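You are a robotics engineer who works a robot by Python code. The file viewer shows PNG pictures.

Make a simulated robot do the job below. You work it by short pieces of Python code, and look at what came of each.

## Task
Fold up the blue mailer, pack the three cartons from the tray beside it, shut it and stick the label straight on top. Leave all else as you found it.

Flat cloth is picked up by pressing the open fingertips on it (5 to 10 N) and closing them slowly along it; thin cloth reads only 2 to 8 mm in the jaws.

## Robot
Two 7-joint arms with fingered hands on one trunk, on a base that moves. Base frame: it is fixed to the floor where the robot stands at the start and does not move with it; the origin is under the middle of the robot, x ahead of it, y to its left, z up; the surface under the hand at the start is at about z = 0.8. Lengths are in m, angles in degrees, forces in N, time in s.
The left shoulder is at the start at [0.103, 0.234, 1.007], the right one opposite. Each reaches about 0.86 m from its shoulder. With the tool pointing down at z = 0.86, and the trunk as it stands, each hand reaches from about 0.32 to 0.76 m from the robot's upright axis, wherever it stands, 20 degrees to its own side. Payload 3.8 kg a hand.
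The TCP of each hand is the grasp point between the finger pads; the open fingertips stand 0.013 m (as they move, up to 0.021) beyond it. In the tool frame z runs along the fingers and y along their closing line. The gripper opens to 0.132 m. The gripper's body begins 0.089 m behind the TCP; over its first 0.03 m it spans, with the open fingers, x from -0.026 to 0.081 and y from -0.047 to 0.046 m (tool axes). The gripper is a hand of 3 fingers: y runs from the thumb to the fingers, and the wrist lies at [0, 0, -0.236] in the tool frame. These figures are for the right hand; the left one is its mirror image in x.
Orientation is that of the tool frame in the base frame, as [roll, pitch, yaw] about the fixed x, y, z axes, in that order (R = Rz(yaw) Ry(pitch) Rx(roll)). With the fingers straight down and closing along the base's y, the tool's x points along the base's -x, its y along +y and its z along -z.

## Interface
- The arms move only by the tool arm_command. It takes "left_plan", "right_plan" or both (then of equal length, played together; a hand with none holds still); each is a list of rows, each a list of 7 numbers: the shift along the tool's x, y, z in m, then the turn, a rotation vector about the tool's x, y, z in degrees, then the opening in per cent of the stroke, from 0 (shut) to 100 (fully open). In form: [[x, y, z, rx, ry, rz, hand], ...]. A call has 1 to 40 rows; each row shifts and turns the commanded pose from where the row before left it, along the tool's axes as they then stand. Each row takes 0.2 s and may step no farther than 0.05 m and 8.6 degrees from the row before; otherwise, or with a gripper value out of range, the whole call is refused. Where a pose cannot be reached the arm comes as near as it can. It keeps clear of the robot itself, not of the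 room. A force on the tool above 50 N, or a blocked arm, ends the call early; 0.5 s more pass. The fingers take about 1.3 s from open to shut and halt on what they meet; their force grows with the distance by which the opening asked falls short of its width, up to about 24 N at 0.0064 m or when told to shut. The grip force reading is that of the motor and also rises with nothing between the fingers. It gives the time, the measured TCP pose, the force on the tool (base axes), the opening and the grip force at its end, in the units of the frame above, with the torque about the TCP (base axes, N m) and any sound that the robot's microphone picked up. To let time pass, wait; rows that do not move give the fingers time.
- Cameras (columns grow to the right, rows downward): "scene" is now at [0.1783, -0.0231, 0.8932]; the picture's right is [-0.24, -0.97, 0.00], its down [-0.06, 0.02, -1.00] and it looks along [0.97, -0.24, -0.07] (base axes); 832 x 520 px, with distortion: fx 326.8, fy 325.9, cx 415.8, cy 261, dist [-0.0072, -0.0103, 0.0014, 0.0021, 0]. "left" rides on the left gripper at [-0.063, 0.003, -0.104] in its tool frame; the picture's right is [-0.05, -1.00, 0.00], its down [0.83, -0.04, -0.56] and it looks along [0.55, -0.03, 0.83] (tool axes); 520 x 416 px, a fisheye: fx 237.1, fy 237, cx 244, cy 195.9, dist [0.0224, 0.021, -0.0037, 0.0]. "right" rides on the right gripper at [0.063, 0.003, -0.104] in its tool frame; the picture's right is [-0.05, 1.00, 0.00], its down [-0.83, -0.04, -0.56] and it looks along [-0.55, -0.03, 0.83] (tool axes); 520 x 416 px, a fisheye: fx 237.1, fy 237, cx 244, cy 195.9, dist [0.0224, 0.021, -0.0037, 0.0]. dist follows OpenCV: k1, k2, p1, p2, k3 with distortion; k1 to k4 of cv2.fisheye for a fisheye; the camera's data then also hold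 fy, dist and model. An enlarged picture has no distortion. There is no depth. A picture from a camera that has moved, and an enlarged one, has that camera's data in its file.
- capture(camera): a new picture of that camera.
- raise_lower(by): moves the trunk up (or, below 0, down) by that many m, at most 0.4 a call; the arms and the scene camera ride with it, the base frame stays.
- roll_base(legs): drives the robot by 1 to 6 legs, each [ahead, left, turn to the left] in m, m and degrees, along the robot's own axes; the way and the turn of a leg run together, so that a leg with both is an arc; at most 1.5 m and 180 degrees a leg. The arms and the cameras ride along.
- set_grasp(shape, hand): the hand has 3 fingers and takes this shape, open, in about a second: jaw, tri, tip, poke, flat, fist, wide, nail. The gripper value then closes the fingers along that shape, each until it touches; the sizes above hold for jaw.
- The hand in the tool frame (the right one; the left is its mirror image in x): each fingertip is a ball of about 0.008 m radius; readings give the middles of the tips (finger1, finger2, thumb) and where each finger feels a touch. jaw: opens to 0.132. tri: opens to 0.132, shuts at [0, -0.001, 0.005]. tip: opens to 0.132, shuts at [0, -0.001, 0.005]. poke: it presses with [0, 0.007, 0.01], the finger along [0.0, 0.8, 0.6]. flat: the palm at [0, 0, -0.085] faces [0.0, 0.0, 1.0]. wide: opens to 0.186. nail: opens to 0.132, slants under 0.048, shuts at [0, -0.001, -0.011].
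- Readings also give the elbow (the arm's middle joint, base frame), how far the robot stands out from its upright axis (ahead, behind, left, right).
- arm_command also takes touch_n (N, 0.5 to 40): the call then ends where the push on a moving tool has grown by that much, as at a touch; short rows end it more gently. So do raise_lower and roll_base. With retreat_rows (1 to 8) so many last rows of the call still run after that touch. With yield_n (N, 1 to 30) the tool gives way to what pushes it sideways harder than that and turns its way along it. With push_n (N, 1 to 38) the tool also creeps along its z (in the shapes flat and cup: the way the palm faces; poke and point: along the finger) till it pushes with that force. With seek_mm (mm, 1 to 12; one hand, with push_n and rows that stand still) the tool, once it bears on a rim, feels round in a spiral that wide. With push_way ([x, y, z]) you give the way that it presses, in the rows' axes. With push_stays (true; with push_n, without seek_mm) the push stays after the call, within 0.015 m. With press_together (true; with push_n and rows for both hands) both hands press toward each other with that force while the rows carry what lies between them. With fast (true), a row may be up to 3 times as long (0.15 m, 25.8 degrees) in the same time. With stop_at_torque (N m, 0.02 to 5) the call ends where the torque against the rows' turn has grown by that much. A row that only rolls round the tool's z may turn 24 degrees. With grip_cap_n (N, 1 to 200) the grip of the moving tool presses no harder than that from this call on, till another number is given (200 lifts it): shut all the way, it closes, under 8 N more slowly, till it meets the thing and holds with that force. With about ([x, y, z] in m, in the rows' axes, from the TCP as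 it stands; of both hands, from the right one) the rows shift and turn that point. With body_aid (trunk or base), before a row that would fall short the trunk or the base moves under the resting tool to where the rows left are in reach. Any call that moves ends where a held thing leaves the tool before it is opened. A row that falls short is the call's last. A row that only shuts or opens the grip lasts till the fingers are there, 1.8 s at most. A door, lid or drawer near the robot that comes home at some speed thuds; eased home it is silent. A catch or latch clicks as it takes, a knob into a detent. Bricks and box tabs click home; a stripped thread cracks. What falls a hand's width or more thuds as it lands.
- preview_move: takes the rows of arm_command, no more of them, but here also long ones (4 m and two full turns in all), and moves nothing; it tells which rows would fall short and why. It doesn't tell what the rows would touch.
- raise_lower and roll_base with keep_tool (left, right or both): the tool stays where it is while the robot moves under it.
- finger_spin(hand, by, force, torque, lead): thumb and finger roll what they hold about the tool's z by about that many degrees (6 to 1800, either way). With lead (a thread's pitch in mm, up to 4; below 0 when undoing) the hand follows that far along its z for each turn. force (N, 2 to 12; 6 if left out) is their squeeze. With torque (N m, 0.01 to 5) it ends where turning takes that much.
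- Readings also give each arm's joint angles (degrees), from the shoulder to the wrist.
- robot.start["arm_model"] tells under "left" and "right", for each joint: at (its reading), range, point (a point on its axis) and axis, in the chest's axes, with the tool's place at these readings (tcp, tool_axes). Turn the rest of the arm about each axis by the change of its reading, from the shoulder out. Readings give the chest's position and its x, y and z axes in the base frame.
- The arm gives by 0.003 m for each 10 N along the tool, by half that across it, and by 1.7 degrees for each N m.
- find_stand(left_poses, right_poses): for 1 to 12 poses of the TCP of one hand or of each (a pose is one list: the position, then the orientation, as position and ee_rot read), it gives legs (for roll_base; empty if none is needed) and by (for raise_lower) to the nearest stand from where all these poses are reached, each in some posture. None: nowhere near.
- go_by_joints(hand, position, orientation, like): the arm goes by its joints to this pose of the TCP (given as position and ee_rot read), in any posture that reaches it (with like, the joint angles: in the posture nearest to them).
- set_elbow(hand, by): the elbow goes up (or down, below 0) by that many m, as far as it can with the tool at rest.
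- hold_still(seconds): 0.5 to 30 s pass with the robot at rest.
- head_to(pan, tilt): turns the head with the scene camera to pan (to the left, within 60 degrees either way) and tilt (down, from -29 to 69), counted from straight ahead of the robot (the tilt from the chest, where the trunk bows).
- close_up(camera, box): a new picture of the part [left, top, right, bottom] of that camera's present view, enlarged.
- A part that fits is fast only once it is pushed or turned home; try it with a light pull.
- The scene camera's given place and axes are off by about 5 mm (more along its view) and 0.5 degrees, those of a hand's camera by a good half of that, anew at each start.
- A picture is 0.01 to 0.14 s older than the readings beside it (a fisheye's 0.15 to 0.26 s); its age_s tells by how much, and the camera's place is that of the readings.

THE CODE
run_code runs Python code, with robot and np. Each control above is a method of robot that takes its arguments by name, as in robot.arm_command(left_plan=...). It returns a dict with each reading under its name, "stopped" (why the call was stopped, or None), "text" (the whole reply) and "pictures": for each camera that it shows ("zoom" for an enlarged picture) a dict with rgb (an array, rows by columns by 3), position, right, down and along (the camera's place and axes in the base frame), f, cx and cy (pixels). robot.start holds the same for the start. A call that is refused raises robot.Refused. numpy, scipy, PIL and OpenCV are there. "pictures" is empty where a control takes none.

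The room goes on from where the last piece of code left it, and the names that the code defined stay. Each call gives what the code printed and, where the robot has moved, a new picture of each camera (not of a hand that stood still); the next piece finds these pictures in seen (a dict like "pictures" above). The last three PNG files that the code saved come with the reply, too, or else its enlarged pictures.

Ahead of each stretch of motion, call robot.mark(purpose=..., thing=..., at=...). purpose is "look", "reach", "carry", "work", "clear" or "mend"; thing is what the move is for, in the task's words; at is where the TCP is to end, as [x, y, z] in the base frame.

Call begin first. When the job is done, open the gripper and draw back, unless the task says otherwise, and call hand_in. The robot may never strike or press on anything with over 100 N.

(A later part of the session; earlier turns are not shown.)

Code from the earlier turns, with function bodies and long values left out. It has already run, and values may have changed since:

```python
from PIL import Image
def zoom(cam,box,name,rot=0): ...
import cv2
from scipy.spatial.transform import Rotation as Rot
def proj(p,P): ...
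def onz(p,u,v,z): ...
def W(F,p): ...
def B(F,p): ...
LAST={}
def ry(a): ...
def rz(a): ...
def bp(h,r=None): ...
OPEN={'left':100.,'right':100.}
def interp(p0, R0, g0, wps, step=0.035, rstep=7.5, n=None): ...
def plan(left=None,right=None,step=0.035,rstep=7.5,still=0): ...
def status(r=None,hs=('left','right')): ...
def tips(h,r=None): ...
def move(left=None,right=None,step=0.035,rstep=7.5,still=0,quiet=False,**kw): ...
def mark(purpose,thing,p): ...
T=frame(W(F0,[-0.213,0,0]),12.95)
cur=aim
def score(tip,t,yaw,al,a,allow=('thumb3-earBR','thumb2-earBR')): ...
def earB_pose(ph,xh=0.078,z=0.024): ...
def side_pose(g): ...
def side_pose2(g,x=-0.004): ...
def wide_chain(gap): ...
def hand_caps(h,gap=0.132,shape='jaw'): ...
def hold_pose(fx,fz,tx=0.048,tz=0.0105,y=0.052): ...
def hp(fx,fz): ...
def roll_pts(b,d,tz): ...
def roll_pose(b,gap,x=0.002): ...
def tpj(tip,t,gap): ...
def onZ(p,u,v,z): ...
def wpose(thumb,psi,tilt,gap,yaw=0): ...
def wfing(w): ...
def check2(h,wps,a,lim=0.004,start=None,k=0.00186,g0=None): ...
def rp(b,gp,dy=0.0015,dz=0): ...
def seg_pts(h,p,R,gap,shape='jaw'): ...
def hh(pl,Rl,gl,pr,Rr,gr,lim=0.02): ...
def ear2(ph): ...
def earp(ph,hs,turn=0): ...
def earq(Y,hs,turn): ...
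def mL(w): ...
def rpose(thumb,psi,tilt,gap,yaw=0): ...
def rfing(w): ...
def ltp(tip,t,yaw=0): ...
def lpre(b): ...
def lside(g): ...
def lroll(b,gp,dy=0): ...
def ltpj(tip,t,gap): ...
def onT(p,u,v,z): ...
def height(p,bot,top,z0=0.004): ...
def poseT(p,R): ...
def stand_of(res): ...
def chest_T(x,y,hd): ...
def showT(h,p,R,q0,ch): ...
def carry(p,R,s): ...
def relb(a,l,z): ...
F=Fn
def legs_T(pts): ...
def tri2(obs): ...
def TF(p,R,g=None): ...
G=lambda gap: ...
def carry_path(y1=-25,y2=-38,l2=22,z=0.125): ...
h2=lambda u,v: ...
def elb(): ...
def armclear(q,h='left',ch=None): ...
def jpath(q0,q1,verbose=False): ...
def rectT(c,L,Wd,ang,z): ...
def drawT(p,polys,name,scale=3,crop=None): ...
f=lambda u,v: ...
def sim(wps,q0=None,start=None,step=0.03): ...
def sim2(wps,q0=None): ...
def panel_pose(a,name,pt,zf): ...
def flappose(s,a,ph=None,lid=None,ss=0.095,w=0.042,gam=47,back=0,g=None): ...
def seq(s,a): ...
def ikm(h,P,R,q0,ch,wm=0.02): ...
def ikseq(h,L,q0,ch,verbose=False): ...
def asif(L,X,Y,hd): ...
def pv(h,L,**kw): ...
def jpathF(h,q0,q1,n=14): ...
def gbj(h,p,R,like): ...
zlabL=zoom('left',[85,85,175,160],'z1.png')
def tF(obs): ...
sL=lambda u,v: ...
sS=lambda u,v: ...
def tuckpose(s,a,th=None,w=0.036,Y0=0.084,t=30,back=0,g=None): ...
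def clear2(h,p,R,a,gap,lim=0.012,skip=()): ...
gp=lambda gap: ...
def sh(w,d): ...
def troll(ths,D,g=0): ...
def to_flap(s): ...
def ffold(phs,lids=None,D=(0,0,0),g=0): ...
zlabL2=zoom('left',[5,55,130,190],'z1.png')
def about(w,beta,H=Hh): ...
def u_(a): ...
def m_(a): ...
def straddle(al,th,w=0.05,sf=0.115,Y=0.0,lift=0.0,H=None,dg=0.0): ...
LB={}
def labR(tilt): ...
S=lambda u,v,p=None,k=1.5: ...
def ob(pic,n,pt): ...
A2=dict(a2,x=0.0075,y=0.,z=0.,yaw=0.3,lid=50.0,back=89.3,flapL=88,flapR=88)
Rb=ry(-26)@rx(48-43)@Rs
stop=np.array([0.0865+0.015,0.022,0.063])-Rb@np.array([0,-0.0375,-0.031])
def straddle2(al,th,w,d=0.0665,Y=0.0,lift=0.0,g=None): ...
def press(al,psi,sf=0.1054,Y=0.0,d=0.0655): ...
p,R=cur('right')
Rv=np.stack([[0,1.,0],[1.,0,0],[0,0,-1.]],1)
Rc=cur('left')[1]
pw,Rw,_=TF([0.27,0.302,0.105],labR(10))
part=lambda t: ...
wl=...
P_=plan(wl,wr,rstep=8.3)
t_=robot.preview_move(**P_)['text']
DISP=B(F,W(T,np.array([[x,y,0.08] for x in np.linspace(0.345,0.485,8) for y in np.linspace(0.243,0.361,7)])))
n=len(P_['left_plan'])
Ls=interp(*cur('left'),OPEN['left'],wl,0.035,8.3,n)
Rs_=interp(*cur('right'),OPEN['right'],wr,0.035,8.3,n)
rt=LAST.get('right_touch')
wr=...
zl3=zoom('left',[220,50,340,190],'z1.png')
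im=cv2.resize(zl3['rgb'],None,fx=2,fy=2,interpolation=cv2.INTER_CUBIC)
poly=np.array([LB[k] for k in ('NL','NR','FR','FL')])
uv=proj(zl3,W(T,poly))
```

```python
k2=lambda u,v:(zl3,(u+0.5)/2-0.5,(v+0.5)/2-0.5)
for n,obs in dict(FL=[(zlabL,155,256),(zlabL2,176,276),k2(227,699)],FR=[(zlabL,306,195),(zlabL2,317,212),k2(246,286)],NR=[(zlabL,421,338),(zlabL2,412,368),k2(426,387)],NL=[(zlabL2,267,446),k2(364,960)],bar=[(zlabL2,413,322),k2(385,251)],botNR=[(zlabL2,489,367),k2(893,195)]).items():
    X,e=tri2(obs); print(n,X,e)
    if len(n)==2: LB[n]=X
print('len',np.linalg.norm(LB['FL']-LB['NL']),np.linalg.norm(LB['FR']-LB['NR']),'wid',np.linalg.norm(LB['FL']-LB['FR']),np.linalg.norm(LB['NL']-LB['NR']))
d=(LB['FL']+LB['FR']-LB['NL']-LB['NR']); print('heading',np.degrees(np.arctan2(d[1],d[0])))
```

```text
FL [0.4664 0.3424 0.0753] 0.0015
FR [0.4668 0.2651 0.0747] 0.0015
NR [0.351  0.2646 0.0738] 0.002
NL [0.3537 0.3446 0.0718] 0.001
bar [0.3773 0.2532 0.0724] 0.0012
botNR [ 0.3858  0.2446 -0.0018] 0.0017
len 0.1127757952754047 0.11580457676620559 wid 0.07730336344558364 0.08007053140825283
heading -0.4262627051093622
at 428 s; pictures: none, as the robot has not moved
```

```python
gl=np.array([0.3565,0.3035,0.0745])
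move(left=[TF(gl+[-0.03,0,0.003],labR(8),gp(0.024)),TF(gl,labR(8),gp(0.02))],step=0.022,still=2)
print(np.round(B(T,W(F,tips('left'))),4))
z1=zoom('left',[160,40,340,300],'z1.png'); z2=zoom('scene',[215,280,345,370],'z2.png')
```

```text
t 429.4 stopped: None
  left p [223.5 258.5  75.1] z [ 0.99 -0.09 -0.14] y [ 0.14 -0.01  0.99] F [0.2 0.4 0. ] T [0.02 0.04 0.  ] gap 0.0184 grip 0.1 q [ 52  35 -44  59 -45 -19 104]
   left_mean force : [0.27, 0.07, -0.07]
   right_mean force : [-0.06, -0.19, -0.02]
   left joints allow a turn about the tool's z of : [340.0, -310.0]
[[0.364  0.2922 0.0919]
 [0.3647 0.3154 0.0926]
 [0.358  0.3033 0.0569]]
at 429 s; pictures: scene, left, z1.png, z2.png
```

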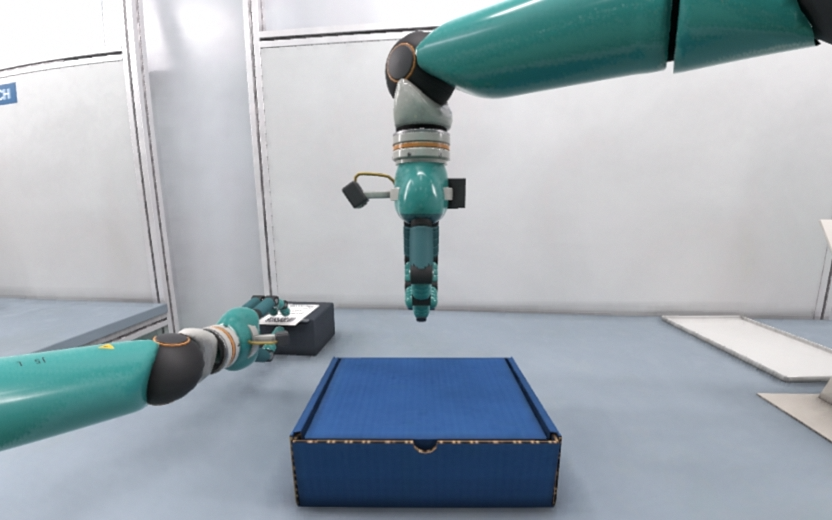

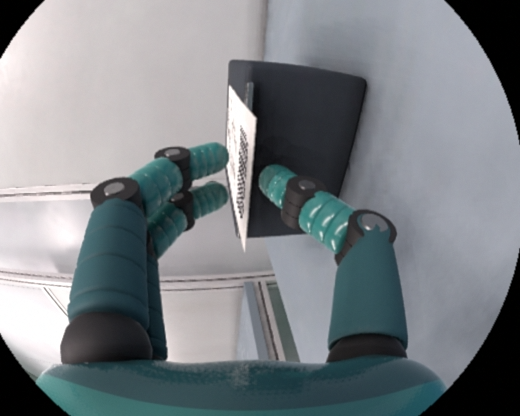

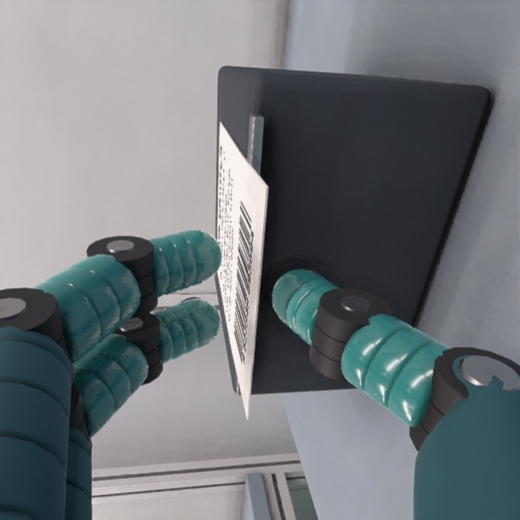

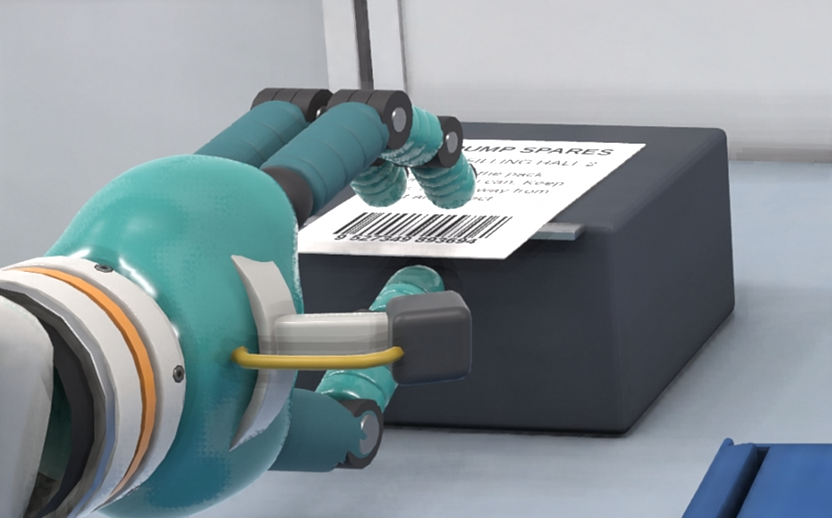

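```python
NR,e1=tri2([(zlabL2,412,368),k2(426,387),(z1,268,185),(z2,504,259)]); NL,e2=tri2([(zlabL2,267,446),k2(364,960),(z1,248,419)]); print(NR,e1,NL,e2)
edge=(NR+NL)/2; depth=0.361-edge[0]; print('depth',depth)
dx=float(np.clip(0.012-depth,-0.003,0.003)); dz=float(np.clip(edge[2]+0.0005-0.0745,-0.003,0.003))
move(left=[TF(gl+[dx,0,dz],labR(8),0)],still=4,grip_cap_n=12)
z1=zoom('left',[160,40,340,300],'z1.png'); z2=zoom('scene',[215,280,345,370],'z2.png')
```

```text
[0.35   0.2656 0.0738] 0.0025 [0.3501 0.3428 0.0745] 0.0022
depth 0.010950000000000015
t 431.1 stopped: None
  left p [225.2 258.7  77.3] z [ 0.99 -0.09 -0.14] y [ 0.14 -0.01  0.99] F [2.1 0.8 0.9] T [-0.02 -0.02  0.  ] gap 0.0 grip 11.4 q [ 52  35 -44  59 -46 -19 104]
   left_mean force : [1.81, 0.47, 0.98]
   left_touch : [[-0.011, 0.0003, 0.0061], [0.0118, 0.0007, 0.006], [-0.0004, -0.0006, 0.003]]
   right_mean force : [0.29, 0.11, -0.06]
   left joints allow a turn about the tool's z of : [340.0, -310.0]
at 431 s; pictures: scene, left, z1.png, z2.png
```

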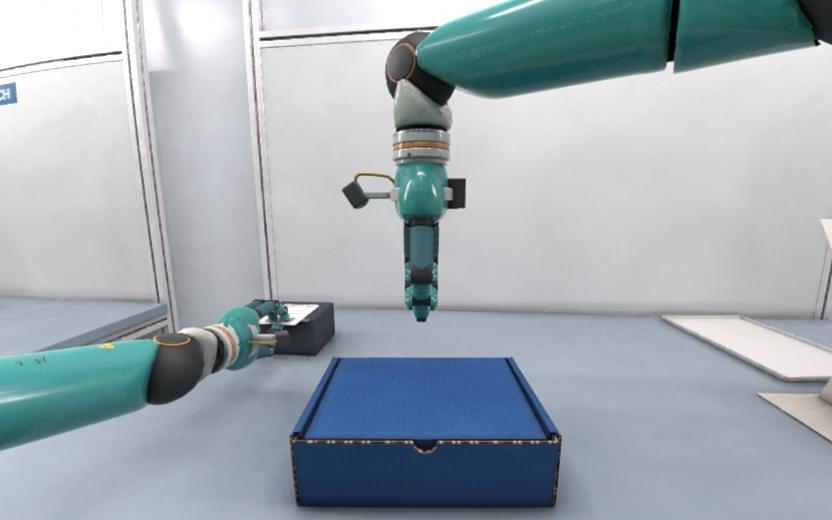

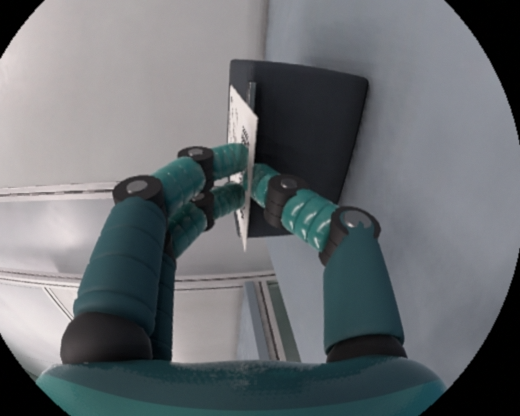

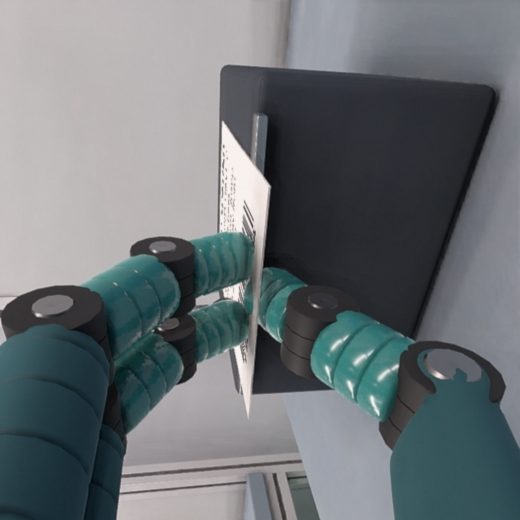

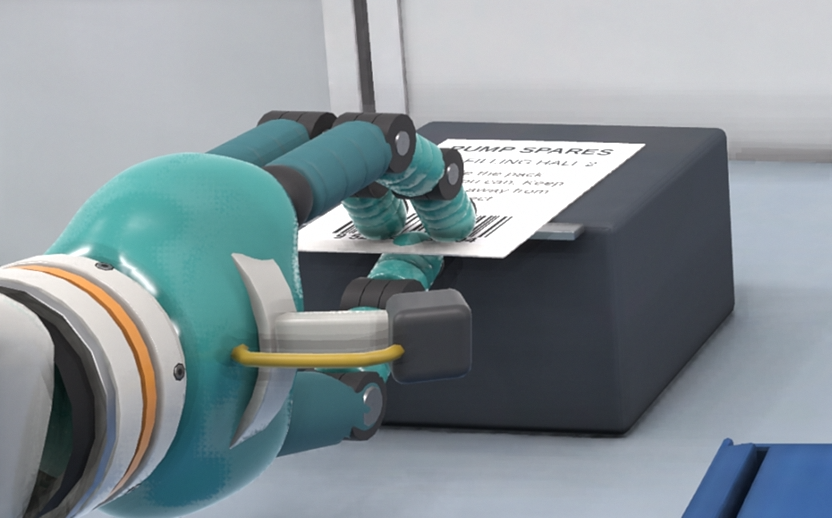

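```python
mark('work','label (peel it off the dispenser)',B(F,W(T,gl+[-0.02,0,0.03])))
g0=B(T,W(F,cur('left')[0]))
move(left=[TF(g0+[-0.006,0,0.012],labR(11)),TF(g0+[-0.014,0,0.026],labR(15))],step=0.004,touch_n=7)
z1=zoom('left',[120,20,380,300],'z1.png'); z2=zoom('scene',[215,270,345,360],'z2.png')
```

```text
t 433.3 stopped: None
  left p [210.3 259.  100.5] z [ 0.96 -0.08 -0.26] y [ 0.25 -0.02  0.97] F [-0.5 -0.2  0.1] T [-0.01  0.03  0.01] gap 0.0 grip 11.9 q [ 58  46 -57  72 -15 -28  90]
   left_touch : [[-0.0115, 0.0002, 0.0043], [0.0122, 0.0003, 0.0041], [-0.0005, 0.0002, 0.0041]]
   left joints allow a turn about the tool's z of : [340.0, -300.0]
at 433 s; pictures: scene, left, z1.png, z2.png
```

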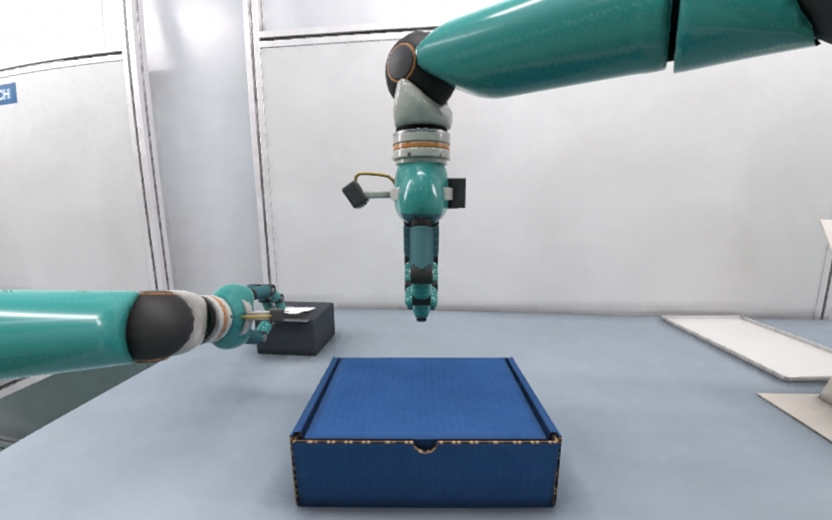

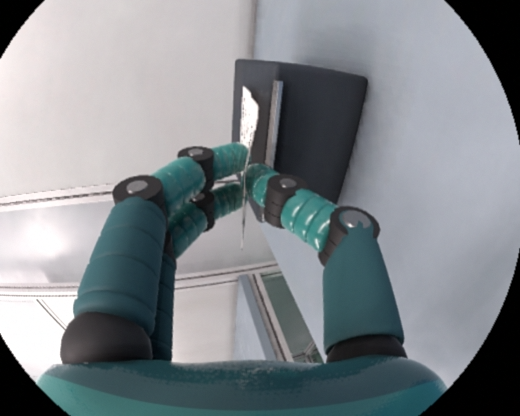

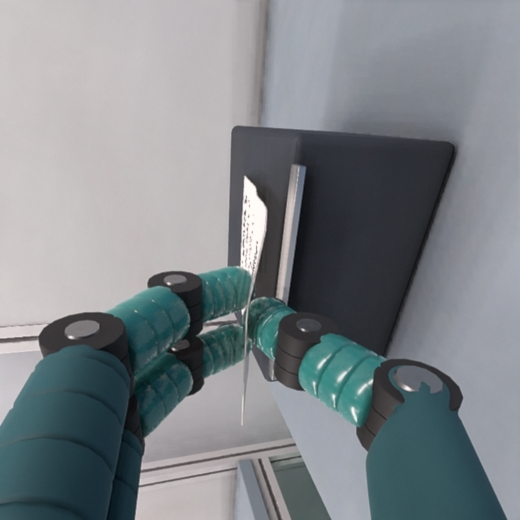

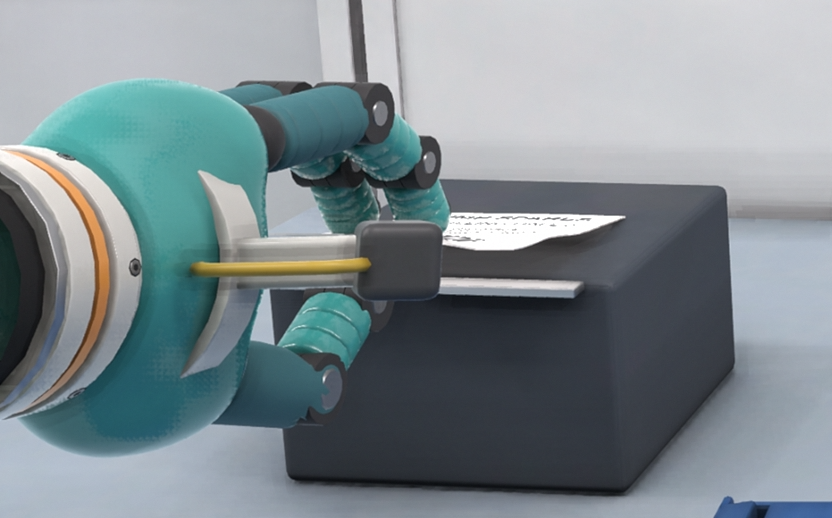

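```python
mark('carry','label',[-0.04,0,0.115])
move(left=[TF(g0+[-0.024,0,0.06],labR(13)),TF(g0+[-0.07,-0.01,0.085],labR(12)),(np.array([0.02,0.19,0.16]),labR(12),None)],step=0.025,still=3)
z1=zoom('left',[120,20,380,300],'z1.png'); z2=zoom('scene',[190,220,380,340],'z2.png')
```

```text
t 436.1 stopped: None
  left p [ 18.5 189.4 160.8] z [ 0.98  0.   -0.21] y [ 0.21 -0.    0.98] F [0.3 0.  0.7] T [-0.02  0.01  0.01] gap 0.0 grip 12.1 q [ 48  55 -59 124 -19 -73  87]
   left_mean force : [-0.38, 0.23, -0.2]
   left_touch : [[-0.0113, -0.0007, 0.0038], [0.0118, -0.0004, 0.0038], [-0.0003, 0.0002, 0.0037]]
   right_mean force : [0.03, 0.31, 0.12]
   left joints allow a turn about the tool's z of : [330.0, -170.0]
at 436 s; pictures: scene, left, z1.png, z2.png
```

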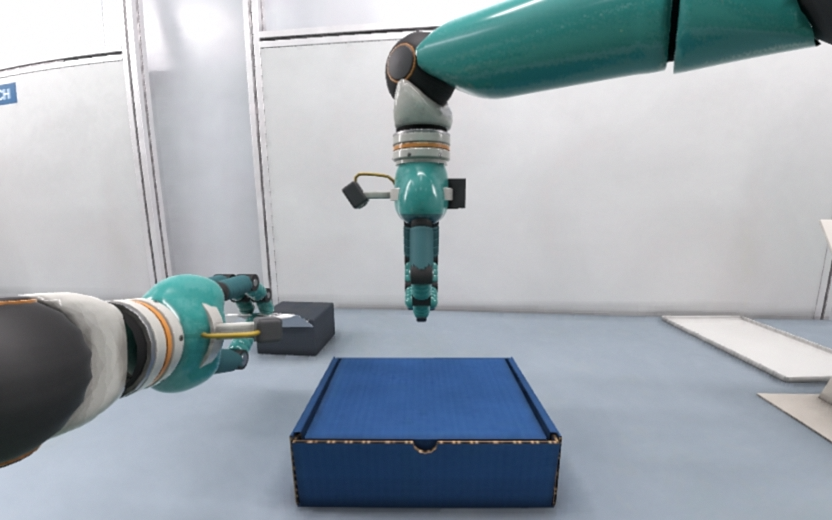

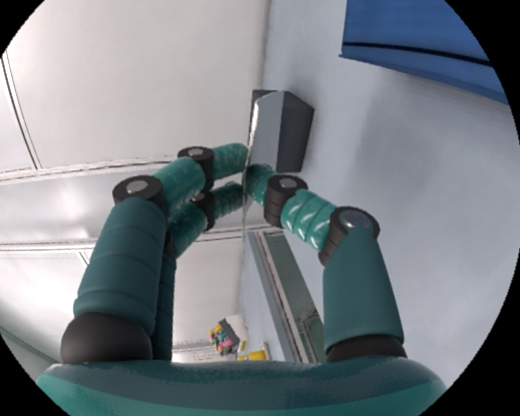

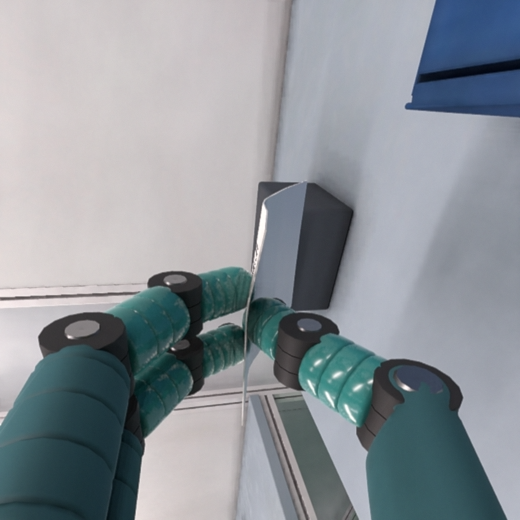

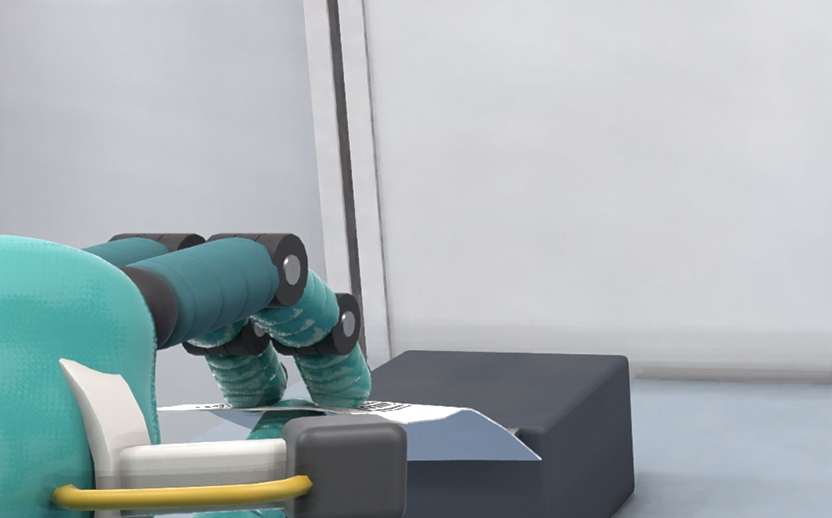

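```python
pT,RT=bp('left')
X,e=tF([(z1,305,182),(z2,541,459)]); print('FR',X,e,'tool',np.round(RT.T@(X-pT),4))
X,e=tF([(z1,262,206),(z2,398,421)]); print('NR?',X,e,'tool',np.round(RT.T@(X-pT),4))
zs=zoom('scene',[270,330,580,520],'z3.png')
zr=zoom('right',[100,0,340,250],'z4.png')
```

```text
FR [0.1091 0.154  0.111 ] 0.0004 tool [-0.0355 -0.0296  0.099 ]
NR? [-0.0327  0.1369  0.1746] 0.0009 tool [-0.0525  0.0028 -0.053 ]
at 436 s; pictures: z3.png, z4.png
```

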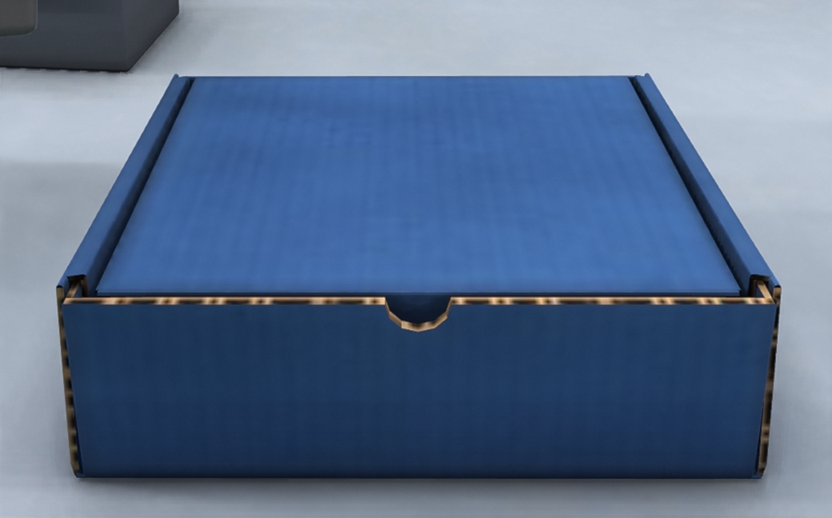

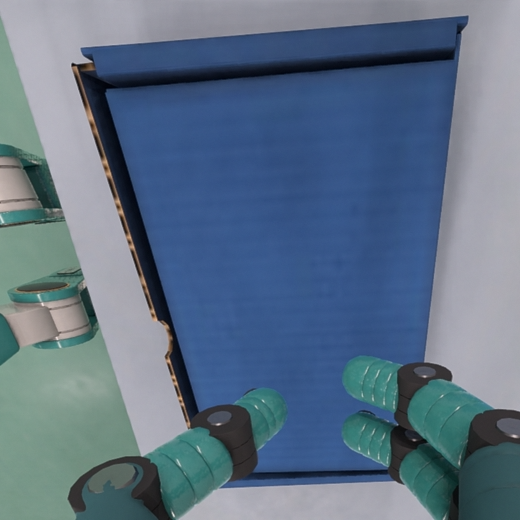

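```python
print('FL',tF([(zs,97,292),(zr,105,91)]),'BL',tF([(zs,193,77),(zr,453,60)]))
for z in (0.075,0.077,0.079):
    C=np.array([B(F,onz(zs,u,v,0.8+z)) for u,v in ((97,292),(742,293),(631,77),(193,77))]); print(z,np.round(C[:,:2],4).tolist(),np.round(C.mean(0),4),'yaw',np.round([np.degrees(np.arctan2(C[1,0]-C[0,0],C[0,1]-C[1,1])),np.degrees(np.arctan2(C[2,0]-C[3,0],C[3,1]-C[2,1])),np.degrees(np.arctan2((C[2]+C[3]-C[0]-C[1])[1],(C[2]+C[3]-C[0]-C[1])[0]))],2))
for z in (0.075,0.077,0.079):
    print(z,[np.round(B(F,onz(zr,u,v,0.8+z))[:2],4).tolist() for u,v in ((105,91),(453,60),(150,255),(190,405),(443,180),(426,340),(240,473),(385,470))])
```

```text
FL (array([-0.0688,  0.1063,  0.0731]), np.float64(0.0007)) BL (array([0.0795, 0.1077, 0.0775]), np.float64(0.0017))
0.075 [[-0.071, 0.1062], [-0.069, -0.1125], [0.0872, -0.1153], [0.0847, 0.1108]] [ 0.0079 -0.0027  0.075 ] yaw [0.52 0.65 0.34]
0.077 [[-0.0735, 0.1052], [-0.0715, -0.1114], [0.0832, -0.1141], [0.0807, 0.1098]] [ 0.0047 -0.0026  0.077 ] yaw [0.52 0.65 0.34]
0.079 [[-0.076, 0.1042], [-0.074, -0.1103], [0.0792, -0.113], [0.0767, 0.1087]] [ 0.0015 -0.0026  0.079 ] yaw [0.52 0.65 0.34]
0.075 [[-0.0678, 0.1052], [0.0804, 0.1066], [-0.0691, 0.0413], [-0.0718, -0.0504], [0.0818, 0.0657], [0.0825, -0.0133], [-0.049, -0.112], [0.0625, -0.1148]]
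0.077 [[-0.0669, 0.1048], [0.0798, 0.1061], [-0.0682, 0.0415], [-0.0709, -0.0493], [0.0813, 0.0657], [0.0819, -0.0126], [-0.0483, -0.1103], [0.0621, -0.1131]]
0.079 [[-0.066, 0.1043], [0.0793, 0.1057], [-0.0673, 0.0417], [-0.0699, -0.0482], [0.0807, 0.0657], [0.0813, -0.0119], [-0.0476, -0.1086], [0.0618, -0.1113]]
at 436 s; pictures: none, as the robot has not moved
```

```python
LC=np.array([0.007,-0.002]); LY=0.4; ZL=0.0775
Ryaw=rz(LY)
hovL=(np.array([-0.028,LC[1]-0.001,0.143]),Ryaw@labR(12),None)
finL=(np.array([-0.038,LC[1]-0.001,ZL+0.029]),Ryaw@labR(32),None)
hovR=(np.array([0.050,LC[1],0.165]),Ryaw@Rv,gp(0.004)); prR=(np.array([0.047,LC[1],ZL+0.0125]),Ryaw@Rv,gp(0.004))
print(hh(*hovL[:2],0.001,*hovR[:2],0.004,0.04),hh(*finL[:2],0.001,*prR[:2],0.004,0.04)); print(clear2('left',*finL[:2],A2,0.001,0.015))
wl=[(np.array([-0.02,0.09,0.155]),labR(12),None),hovL]
t_=robot.preview_move(**plan(wl+[finL,finL],[hovR,hovR,hovR,prR]))['text']; print(t_[:400])
if 'every row is in reach' in t_:
    move(wl,[hovR,hovR],step=0.025,still=4)
    zr=zoom('right',[90,0,370,260],'z4.png'); z1=zoom('left',[160,40,400,300],'z1.png')
```

```text
{} {'fing3|thumb1': 24, 'fing3|thumb2': 25, 'fing2|thumb1': 36, 'fing2|thumb2': 36, 'thumb3|thumb1': 37, 'thumb3|thumb2': 38}
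{'thumb1-front': 12, 'thumb1-lid': 15, 'thumb1-tuck': 14, 'thumb2-front': 12, 'thumb2-lid': 11, 'thumb2-tuck': 12, 'thumb3-lid': 10}
every row is in reach
left fingertips at the last pose, as now bent (base frame): [[0.476, -0.176, 0.908], [0.469, -0.153, 0.908], [0.464, -0.167, 0.899]]
right fingertips at the last pose, as now bent (base frame): [[0.559, -0.122, 0.885], [0.566, -0.145, 0.885], [0.528, -0.145, 0.886]]
t 438.8 stopped: None
  left p [-28.7  -2.9 143.3] z [ 0.98  0.   -0.21] y [ 0.21 -0.    0.98] F [-0.   0.2  0.2] T [0.01 0.02 0.02] gap 0.0 grip 11.8 q [ 54  22 -69 113 -30 -94  80]
  right p [ 50.2  -2.7 163.3] z [ 0.01  0.   -1.  ] y [1.   0.01 0.01] F [ 0.4 -0.2  0.2] T [ 0.01  0.01 -0.01] gap 0.0032 grip 0.0 q [102  20 -75  46  92 -90  46]
   left_mean force : [0.02, -0.1, 0.01]
   left_touch : [[-0.0108, 0.0003, 0.0039], [0.0107, 0.0001, 0.0042], [0.0001, -0.0005, 0.0041]]
   right_mean force : [-0.05, 0.13, -0.06]
   left joints allow a turn about the tool's z of : [350.0, -130.0]
   right joints allow a turn about the tool's z of : [120.0, -210.0]
at 439 s; pictures: scene, right, left, z4.png, z1.png
```

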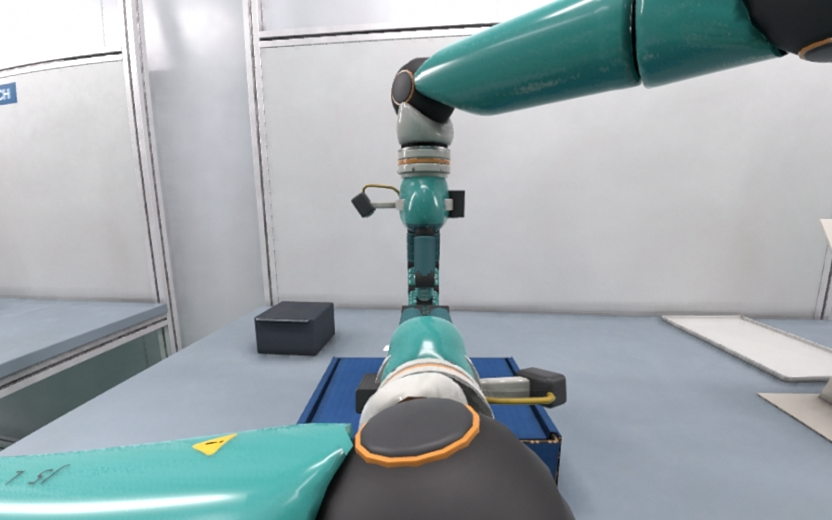

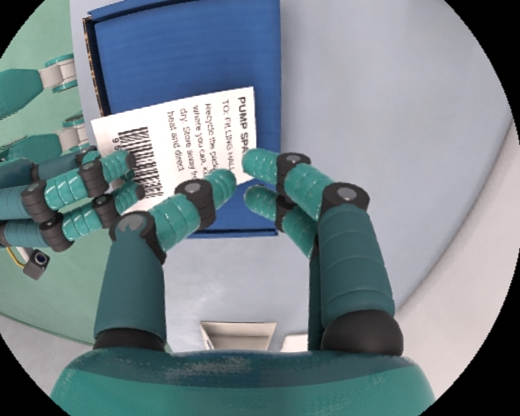

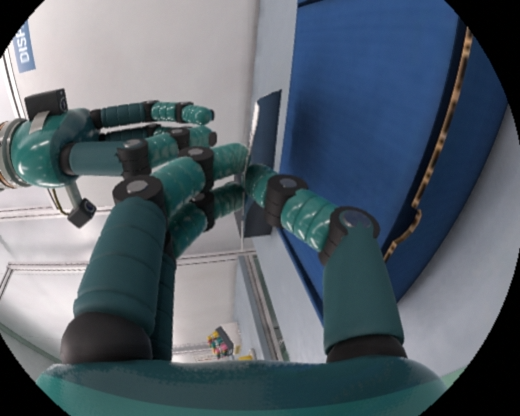

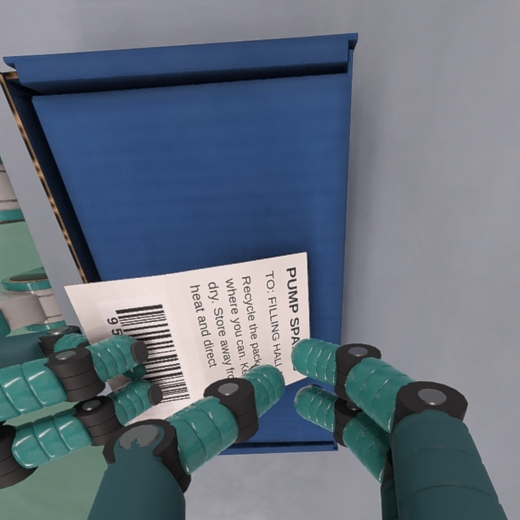

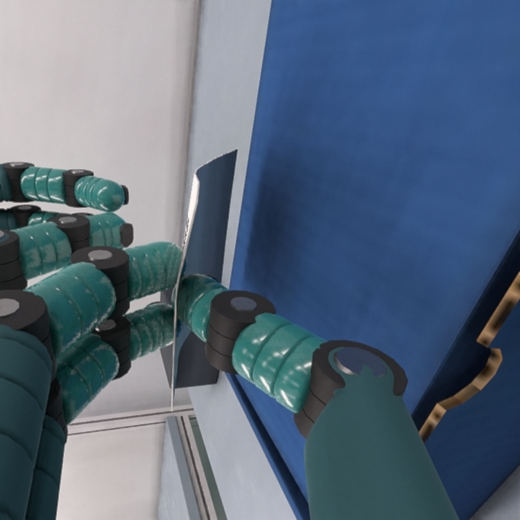

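```python
pT,RT=bp('left')
NLx,e=tF([(zr,64,287),(z1,172,414)]); print('NL',NLx,e,'tool',np.round(RT.T@(NLx-pT),4))
FRx=pT+RT@np.array([-0.0355,-0.0296,0.099]); print('FR by hand frame',np.round(FRx,4),proj(z1,W(F,FRx)))
for z in (FRx[2]-0.003,FRx[2],FRx[2]+0.003):
    P=[B(F,onz(zr,u,v,0.8+z)) for u,v in ((307,252),(311,338),(297,381))]; d=P[0]-P[1]
    print(round(z,4),[np.round(x[:2],4).tolist() for x in P],'far edge yaw',round(np.degrees(np.arctan2(-d[0],d[1])),2))
Lq=[B(F,onz(zr,u,v,0.8+z)) for u,v,z in ((33,97,0.075),(349,73,0.078),(345,200,0.078),(340,335,0.078),(333,444,0.078),(230,447,0.077))]; print(np.round(Lq,4))
d=Lq[1]-Lq[4]; print('hinge yaw',np.degrees(np.arctan2(-d[0],d[1])),'left edge yaw',np.degrees(np.arctan2(*(Lq[1]-Lq[0])[[1,0]])))
```

```text
NL [-0.0403  0.0353  0.1442] 0.0009 tool [ 0.0383 -0.0017 -0.0114]
FR by hand frame [ 0.062  -0.038   0.0936] [234.70855732 150.12665756]
0.0906 [[0.0595, 0.0361], [0.0611, -0.0129], [0.0511, -0.0437]] far edge yaw 1.89
0.0936 [[0.0593, 0.0365], [0.0609, -0.0117], [0.0512, -0.0419]] far edge yaw 1.89
0.0966 [[0.0592, 0.0369], [0.0608, -0.0105], [0.0512, -0.0402]] far edge yaw 1.89
[[-0.0657  0.1046  0.075 ]
 [ 0.0799  0.1055  0.078 ]
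 [ 0.0806  0.0586  0.078 ]
 [ 0.0811 -0.0167  0.078 ]
 [ 0.0793 -0.114   0.078 ]
 [-0.0088 -0.1142  0.077 ]]
hinge yaw -0.14913361496264246 left edge yaw 0.3716571504924347
at 439 s; pictures: none, as the robot has not moved
```

```python
Ry2=rz(LY-0.5); Yl=-0.003
wl=[(np.array([-0.0255,Yl,0.133]),Ry2@labR(12),None),(np.array([-0.025,Yl,0.1275]),Ry2@labR(13),None),(np.array([-0.0285,Yl,0.1185]),Ry2@labR(22),None),(np.array([-0.033,Yl,ZL+0.029]),Ry2@labR(32),None)]
mark('carry','label',wl[-1][0])
move(left=wl,step=0.005,rstep=3.5,still=3)
zr=zoom('right',[90,0,370,260],'z4.png'); z1=zoom('left',[160,40,400,300],'z1.png')
```

```text
t 441.5 stopped: None
  left p [-32.4  -2.5 105.7] z [ 0.85 -0.   -0.53] y [0.53 0.   0.85] F [-0.   0.5  0.2] T [0.02 0.   0.  ] gap 0.0 grip 11.4 q [ 54  20 -60 112  -8 -96  73]
   left_mean force : [0.28, 0.14, -0.49]
   left_touch : [[-0.0097, -0.0003, 0.0045], [0.0116, -0.0001, 0.0042], [-0.0002, -0.0001, 0.004]]
   right_mean force : [0.12, 0.03, 0.12]
   left joints allow a turn about the tool's z of : [350.0, -120.0]
at 442 s; pictures: scene, left, z4.png, z1.png
```

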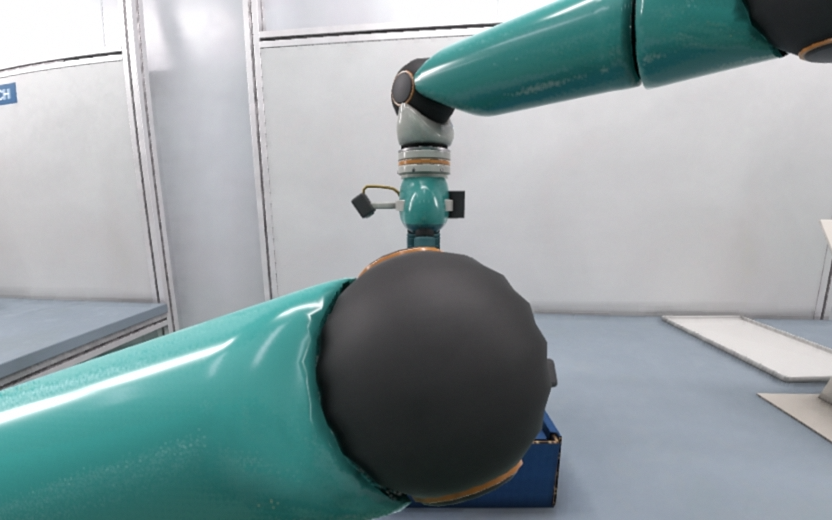

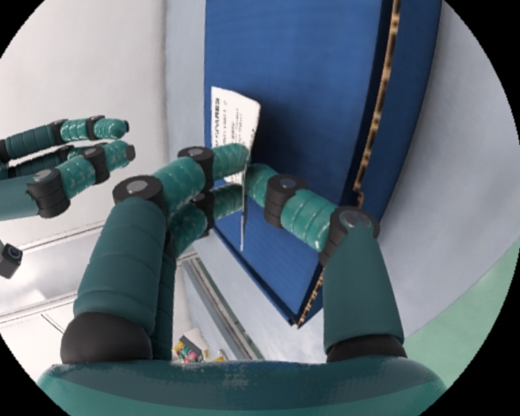

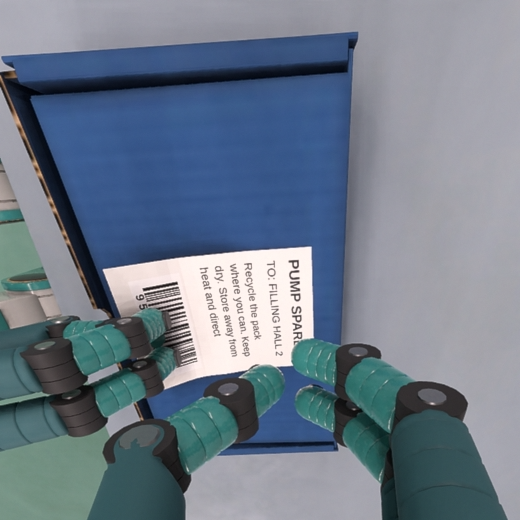

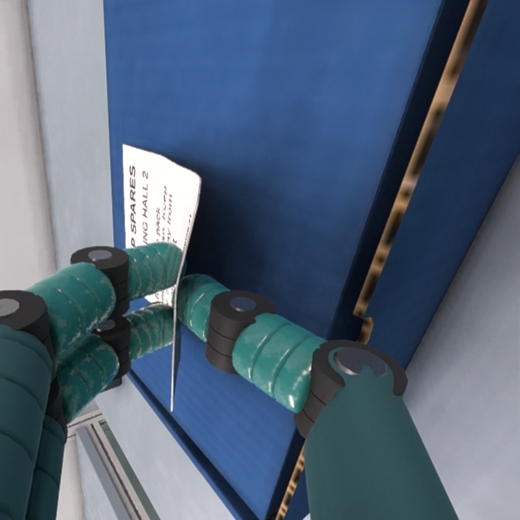

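```python
P=[B(F,onz(zr,u,v,0.8+0.078)) for u,v in ((312,247),(314,338),(192,254),(290,366),(215,373))]; print(np.round(P,4))
d=P[0]-P[1]; print('far edge yaw',np.degrees(np.arctan2(-d[0],d[1])))
NLx,e=tF([(zr,104,268),(z1,172,411)]); print('NL',NLx,e,'left edge yaw',np.degrees(np.arctan2(P[0][1]-NLx[1],P[0][0]-NLx[0])))
print('FR by left cam',np.round(B(F,onz(z1,123,144,0.878)),4))
```

```text
[[ 0.063   0.037   0.078 ]
 [ 0.0638 -0.018   0.078 ]
 [-0.0062  0.0363  0.078 ]
 [ 0.0466 -0.0383  0.078 ]
 [-0.0076 -0.0415  0.078 ]]
far edge yaw 0.8756885032802433
NL [-0.0408  0.0361  0.1105] 0.0003 left edge yaw 0.47018393778651724
FR by left cam [ 0.0659 -0.039   0.078 ]
at 442 s; pictures: none, as the robot has not moved
```

```python
Rpr=Ryaw@ry(-2.5)@Rv
print(np.round(Rpr[:,1],3))
pr0=np.array([0.045,-0.002,0.0])
mark('work','label (press it on)',pr0+[0,0,0.09])
move(right=[(pr0+[0,0,0.101],Rpr,None)],step=0.025,quiet=True)
move(right=[(pr0+[0,0,0.083],Rpr,None)],step=0.003,touch_n=6); print(np.round(tips('right'),4)); status(hs=['left'])
z1=zoom('left',[160,40,400,300],'z1.png')
```

```text
[0.999 0.007 0.044]
t 445.1 stopped: stopped in row 7 (right hand): the force on the tool changed by as much as was asked; the commanded pose now lies on the row's line, as far along as the tool got
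  right p [44.3 -1.7 92.4] z [ 0.04  0.   -1.  ] y [1.   0.01 0.04] F [-0.8 -0.9  1.9] T [-0.01  0.    0.  ] gap 0.0038 grip 0.0 q [ 96  20 -79  51  89 -82  50]
   left_touch : [[-0.0103, 0.0001, 0.0049], [0.0126, 0.0005, 0.0048], [0.0003, -0.0006, 0.0042]]
   right_touch : [None, None, [-0.0004, -0.0125, 0.0147]]
   right joints allow a turn about the tool's z of : [120.0, -220.0]
   stopped in row 7 (right hand) : the force on the tool changed by as much as was asked; the commanded pose now lies on the row's line, as far along as the tool got
[[ 0.0539  0.0105  0.0882]
 [ 0.055  -0.014   0.0878]
 [ 0.0333 -0.0011  0.0878]]
t 445.1 stopped: stopped in row 7 (right hand): the force on the tool changed by as much as was asked; the commanded pose now lies on the row's line, as far along as the tool got
  left p [-32.6  -2.5 105.9] z [ 0.85 -0.   -0.53] y [0.53 0.   0.85] F [-0.4 -0.4  0.6] T [ 0.   -0.03 -0.03] gap 0.0 grip 11.6 q [ 54  20 -60 112  -8 -96  73]
   left_touch : [[-0.0103, 0.0001, 0.0049], [0.0126, 0.0005, 0.0048], [0.0003, -0.0006, 0.0042]]
   right_touch : [None, None, [-0.0004, -0.0125, 0.0147]]
   right joints allow a turn about the tool's z of : [120.0, -220.0]
   stopped in row 7 (right hand) : the force on the tool changed by as much as was asked; the commanded pose now lies on the row's line, as far along as the tool got
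at 445 s; pictures: scene, right, z1.png
```

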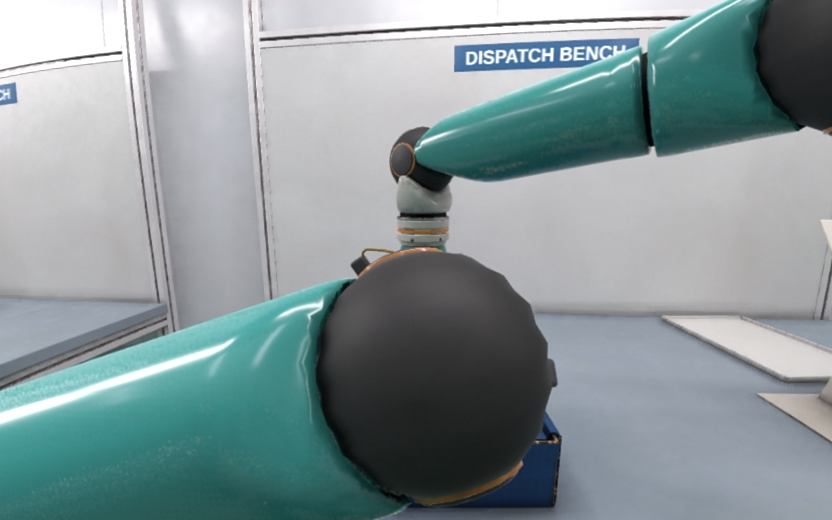

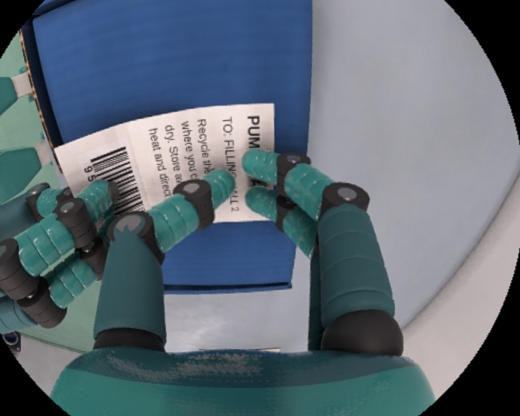

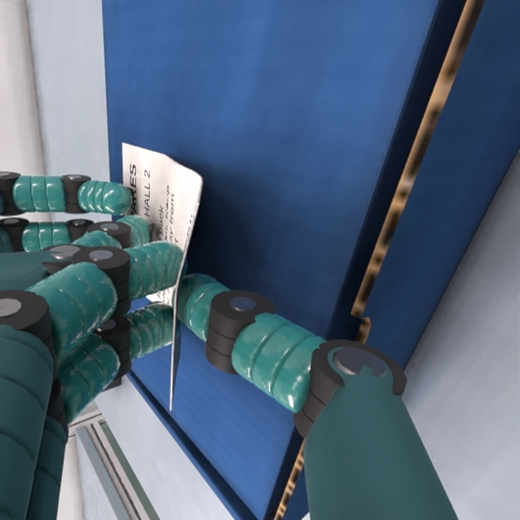

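```python
p,R=cur('right')
move(right=[(p,Ryaw@Rv,None)],still=4,push_n=7,push_stays=True); print(np.round(tips('right'),4))
if LAST['right_contact_force'][2]>3.5:
    p,R=cur('left')
    mark('clear','label',[-0.12,-0.002,0.12])
    move(left=[(p+0.002*R[:,1],R,gp(0.012))],still=2,quiet=True); print(LAST['left_finger_gap'],LAST.get('left_touch'))
    move(left=[(p+0.002*R[:,1]-0.022*R[:,2],R,gp(0.012)),(p-0.04*R[:,2]+[-0.02,0,0],R,gp(0.012))],step=0.008,still=2); status(hs=['right'])
    z1=zoom('left',[160,20,400,280],'z1.png'); zr=zoom('right',[30,40,330,300],'z4.png')
```

```text
t 446.6 stopped: None
  right p [46.2 -1.3 92. ] z [-0.  0. -1.] y [1.   0.01 0.  ] F [ 0.2 -0.8  8.9] T [-0.04 -0.04  0.02] gap 0.0045 grip 0.0 q [ 96  18 -78  45  90 -83  47]
   left_mean force : [0.16, 0.01, -0.25]
   left_touch : [[-0.0096, 0.0008, 0.0052], [0.012, 0.0005, 0.0045], [-0.0006, 0.0, 0.004]]
   right_mean force : [0.54, -0.66, 6.39]
   right_still pressing with : 7
   right_touch : [[0.0116, 0.0066, 0.0136], [-0.0111, 0.0085, 0.0146], [0.0001, -0.0134, 0.0147]]
   right joints allow a turn about the tool's z of : [120.0, -210.0]
[[ 0.0556  0.0109  0.0874]
 [ 0.0555 -0.0132  0.087 ]
 [ 0.035  -0.0006  0.0879]]
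0.0151 [None, None, [-0.0001, -0.0084, 0.0037]]
t 450.0 stopped: None
  left p [-87.5  -1.3 127.3] z [ 0.85 -0.   -0.53] y [0.53 0.   0.85] F [ 0.  -0.6  0.1] T [-0.02 -0.05  0.01] gap 0.0124 grip 0.1 q [  53   18  -62  122  -11 -107   73]
   left_mean force : [-0.32, 0.26, 0.15]
   left_touch : [None, None, [-0.0003, -0.0066, 0.0044]]
   right_mean force : [1.92, 0.78, 6.89]
   right_still pressing with : 7
   right_touch : [[0.011, 0.0083, 0.0132], [-0.0131, 0.0077, 0.0142], None]
   left joints allow a turn about the tool's z of : [360.0, -110.0]
t 450.0 stopped: None
  right p [46.4  0.5 91.7] z [ 0.01  0.   -1.  ] y [1.   0.   0.01] F [2.4 0.7 6.9] T [ 0.02 -0.11  0.01] gap 0.0039 grip 0.2 q [ 96  18 -78  45  90 -83  47]
   left_mean force : [-0.32, 0.26, 0.15]
   left_touch : [None, None, [-0.0003, -0.0066, 0.0044]]
   right_mean force : [1.92, 0.78, 6.89]
   right_still pressing with : 7
   right_touch : [[0.011, 0.0083, 0.0132], [-0.0131, 0.0077, 0.0142], None]
   left joints allow a turn about the tool's z of : [360.0, -110.0]
at 450 s; pictures: scene, left, z1.png, z4.png
```

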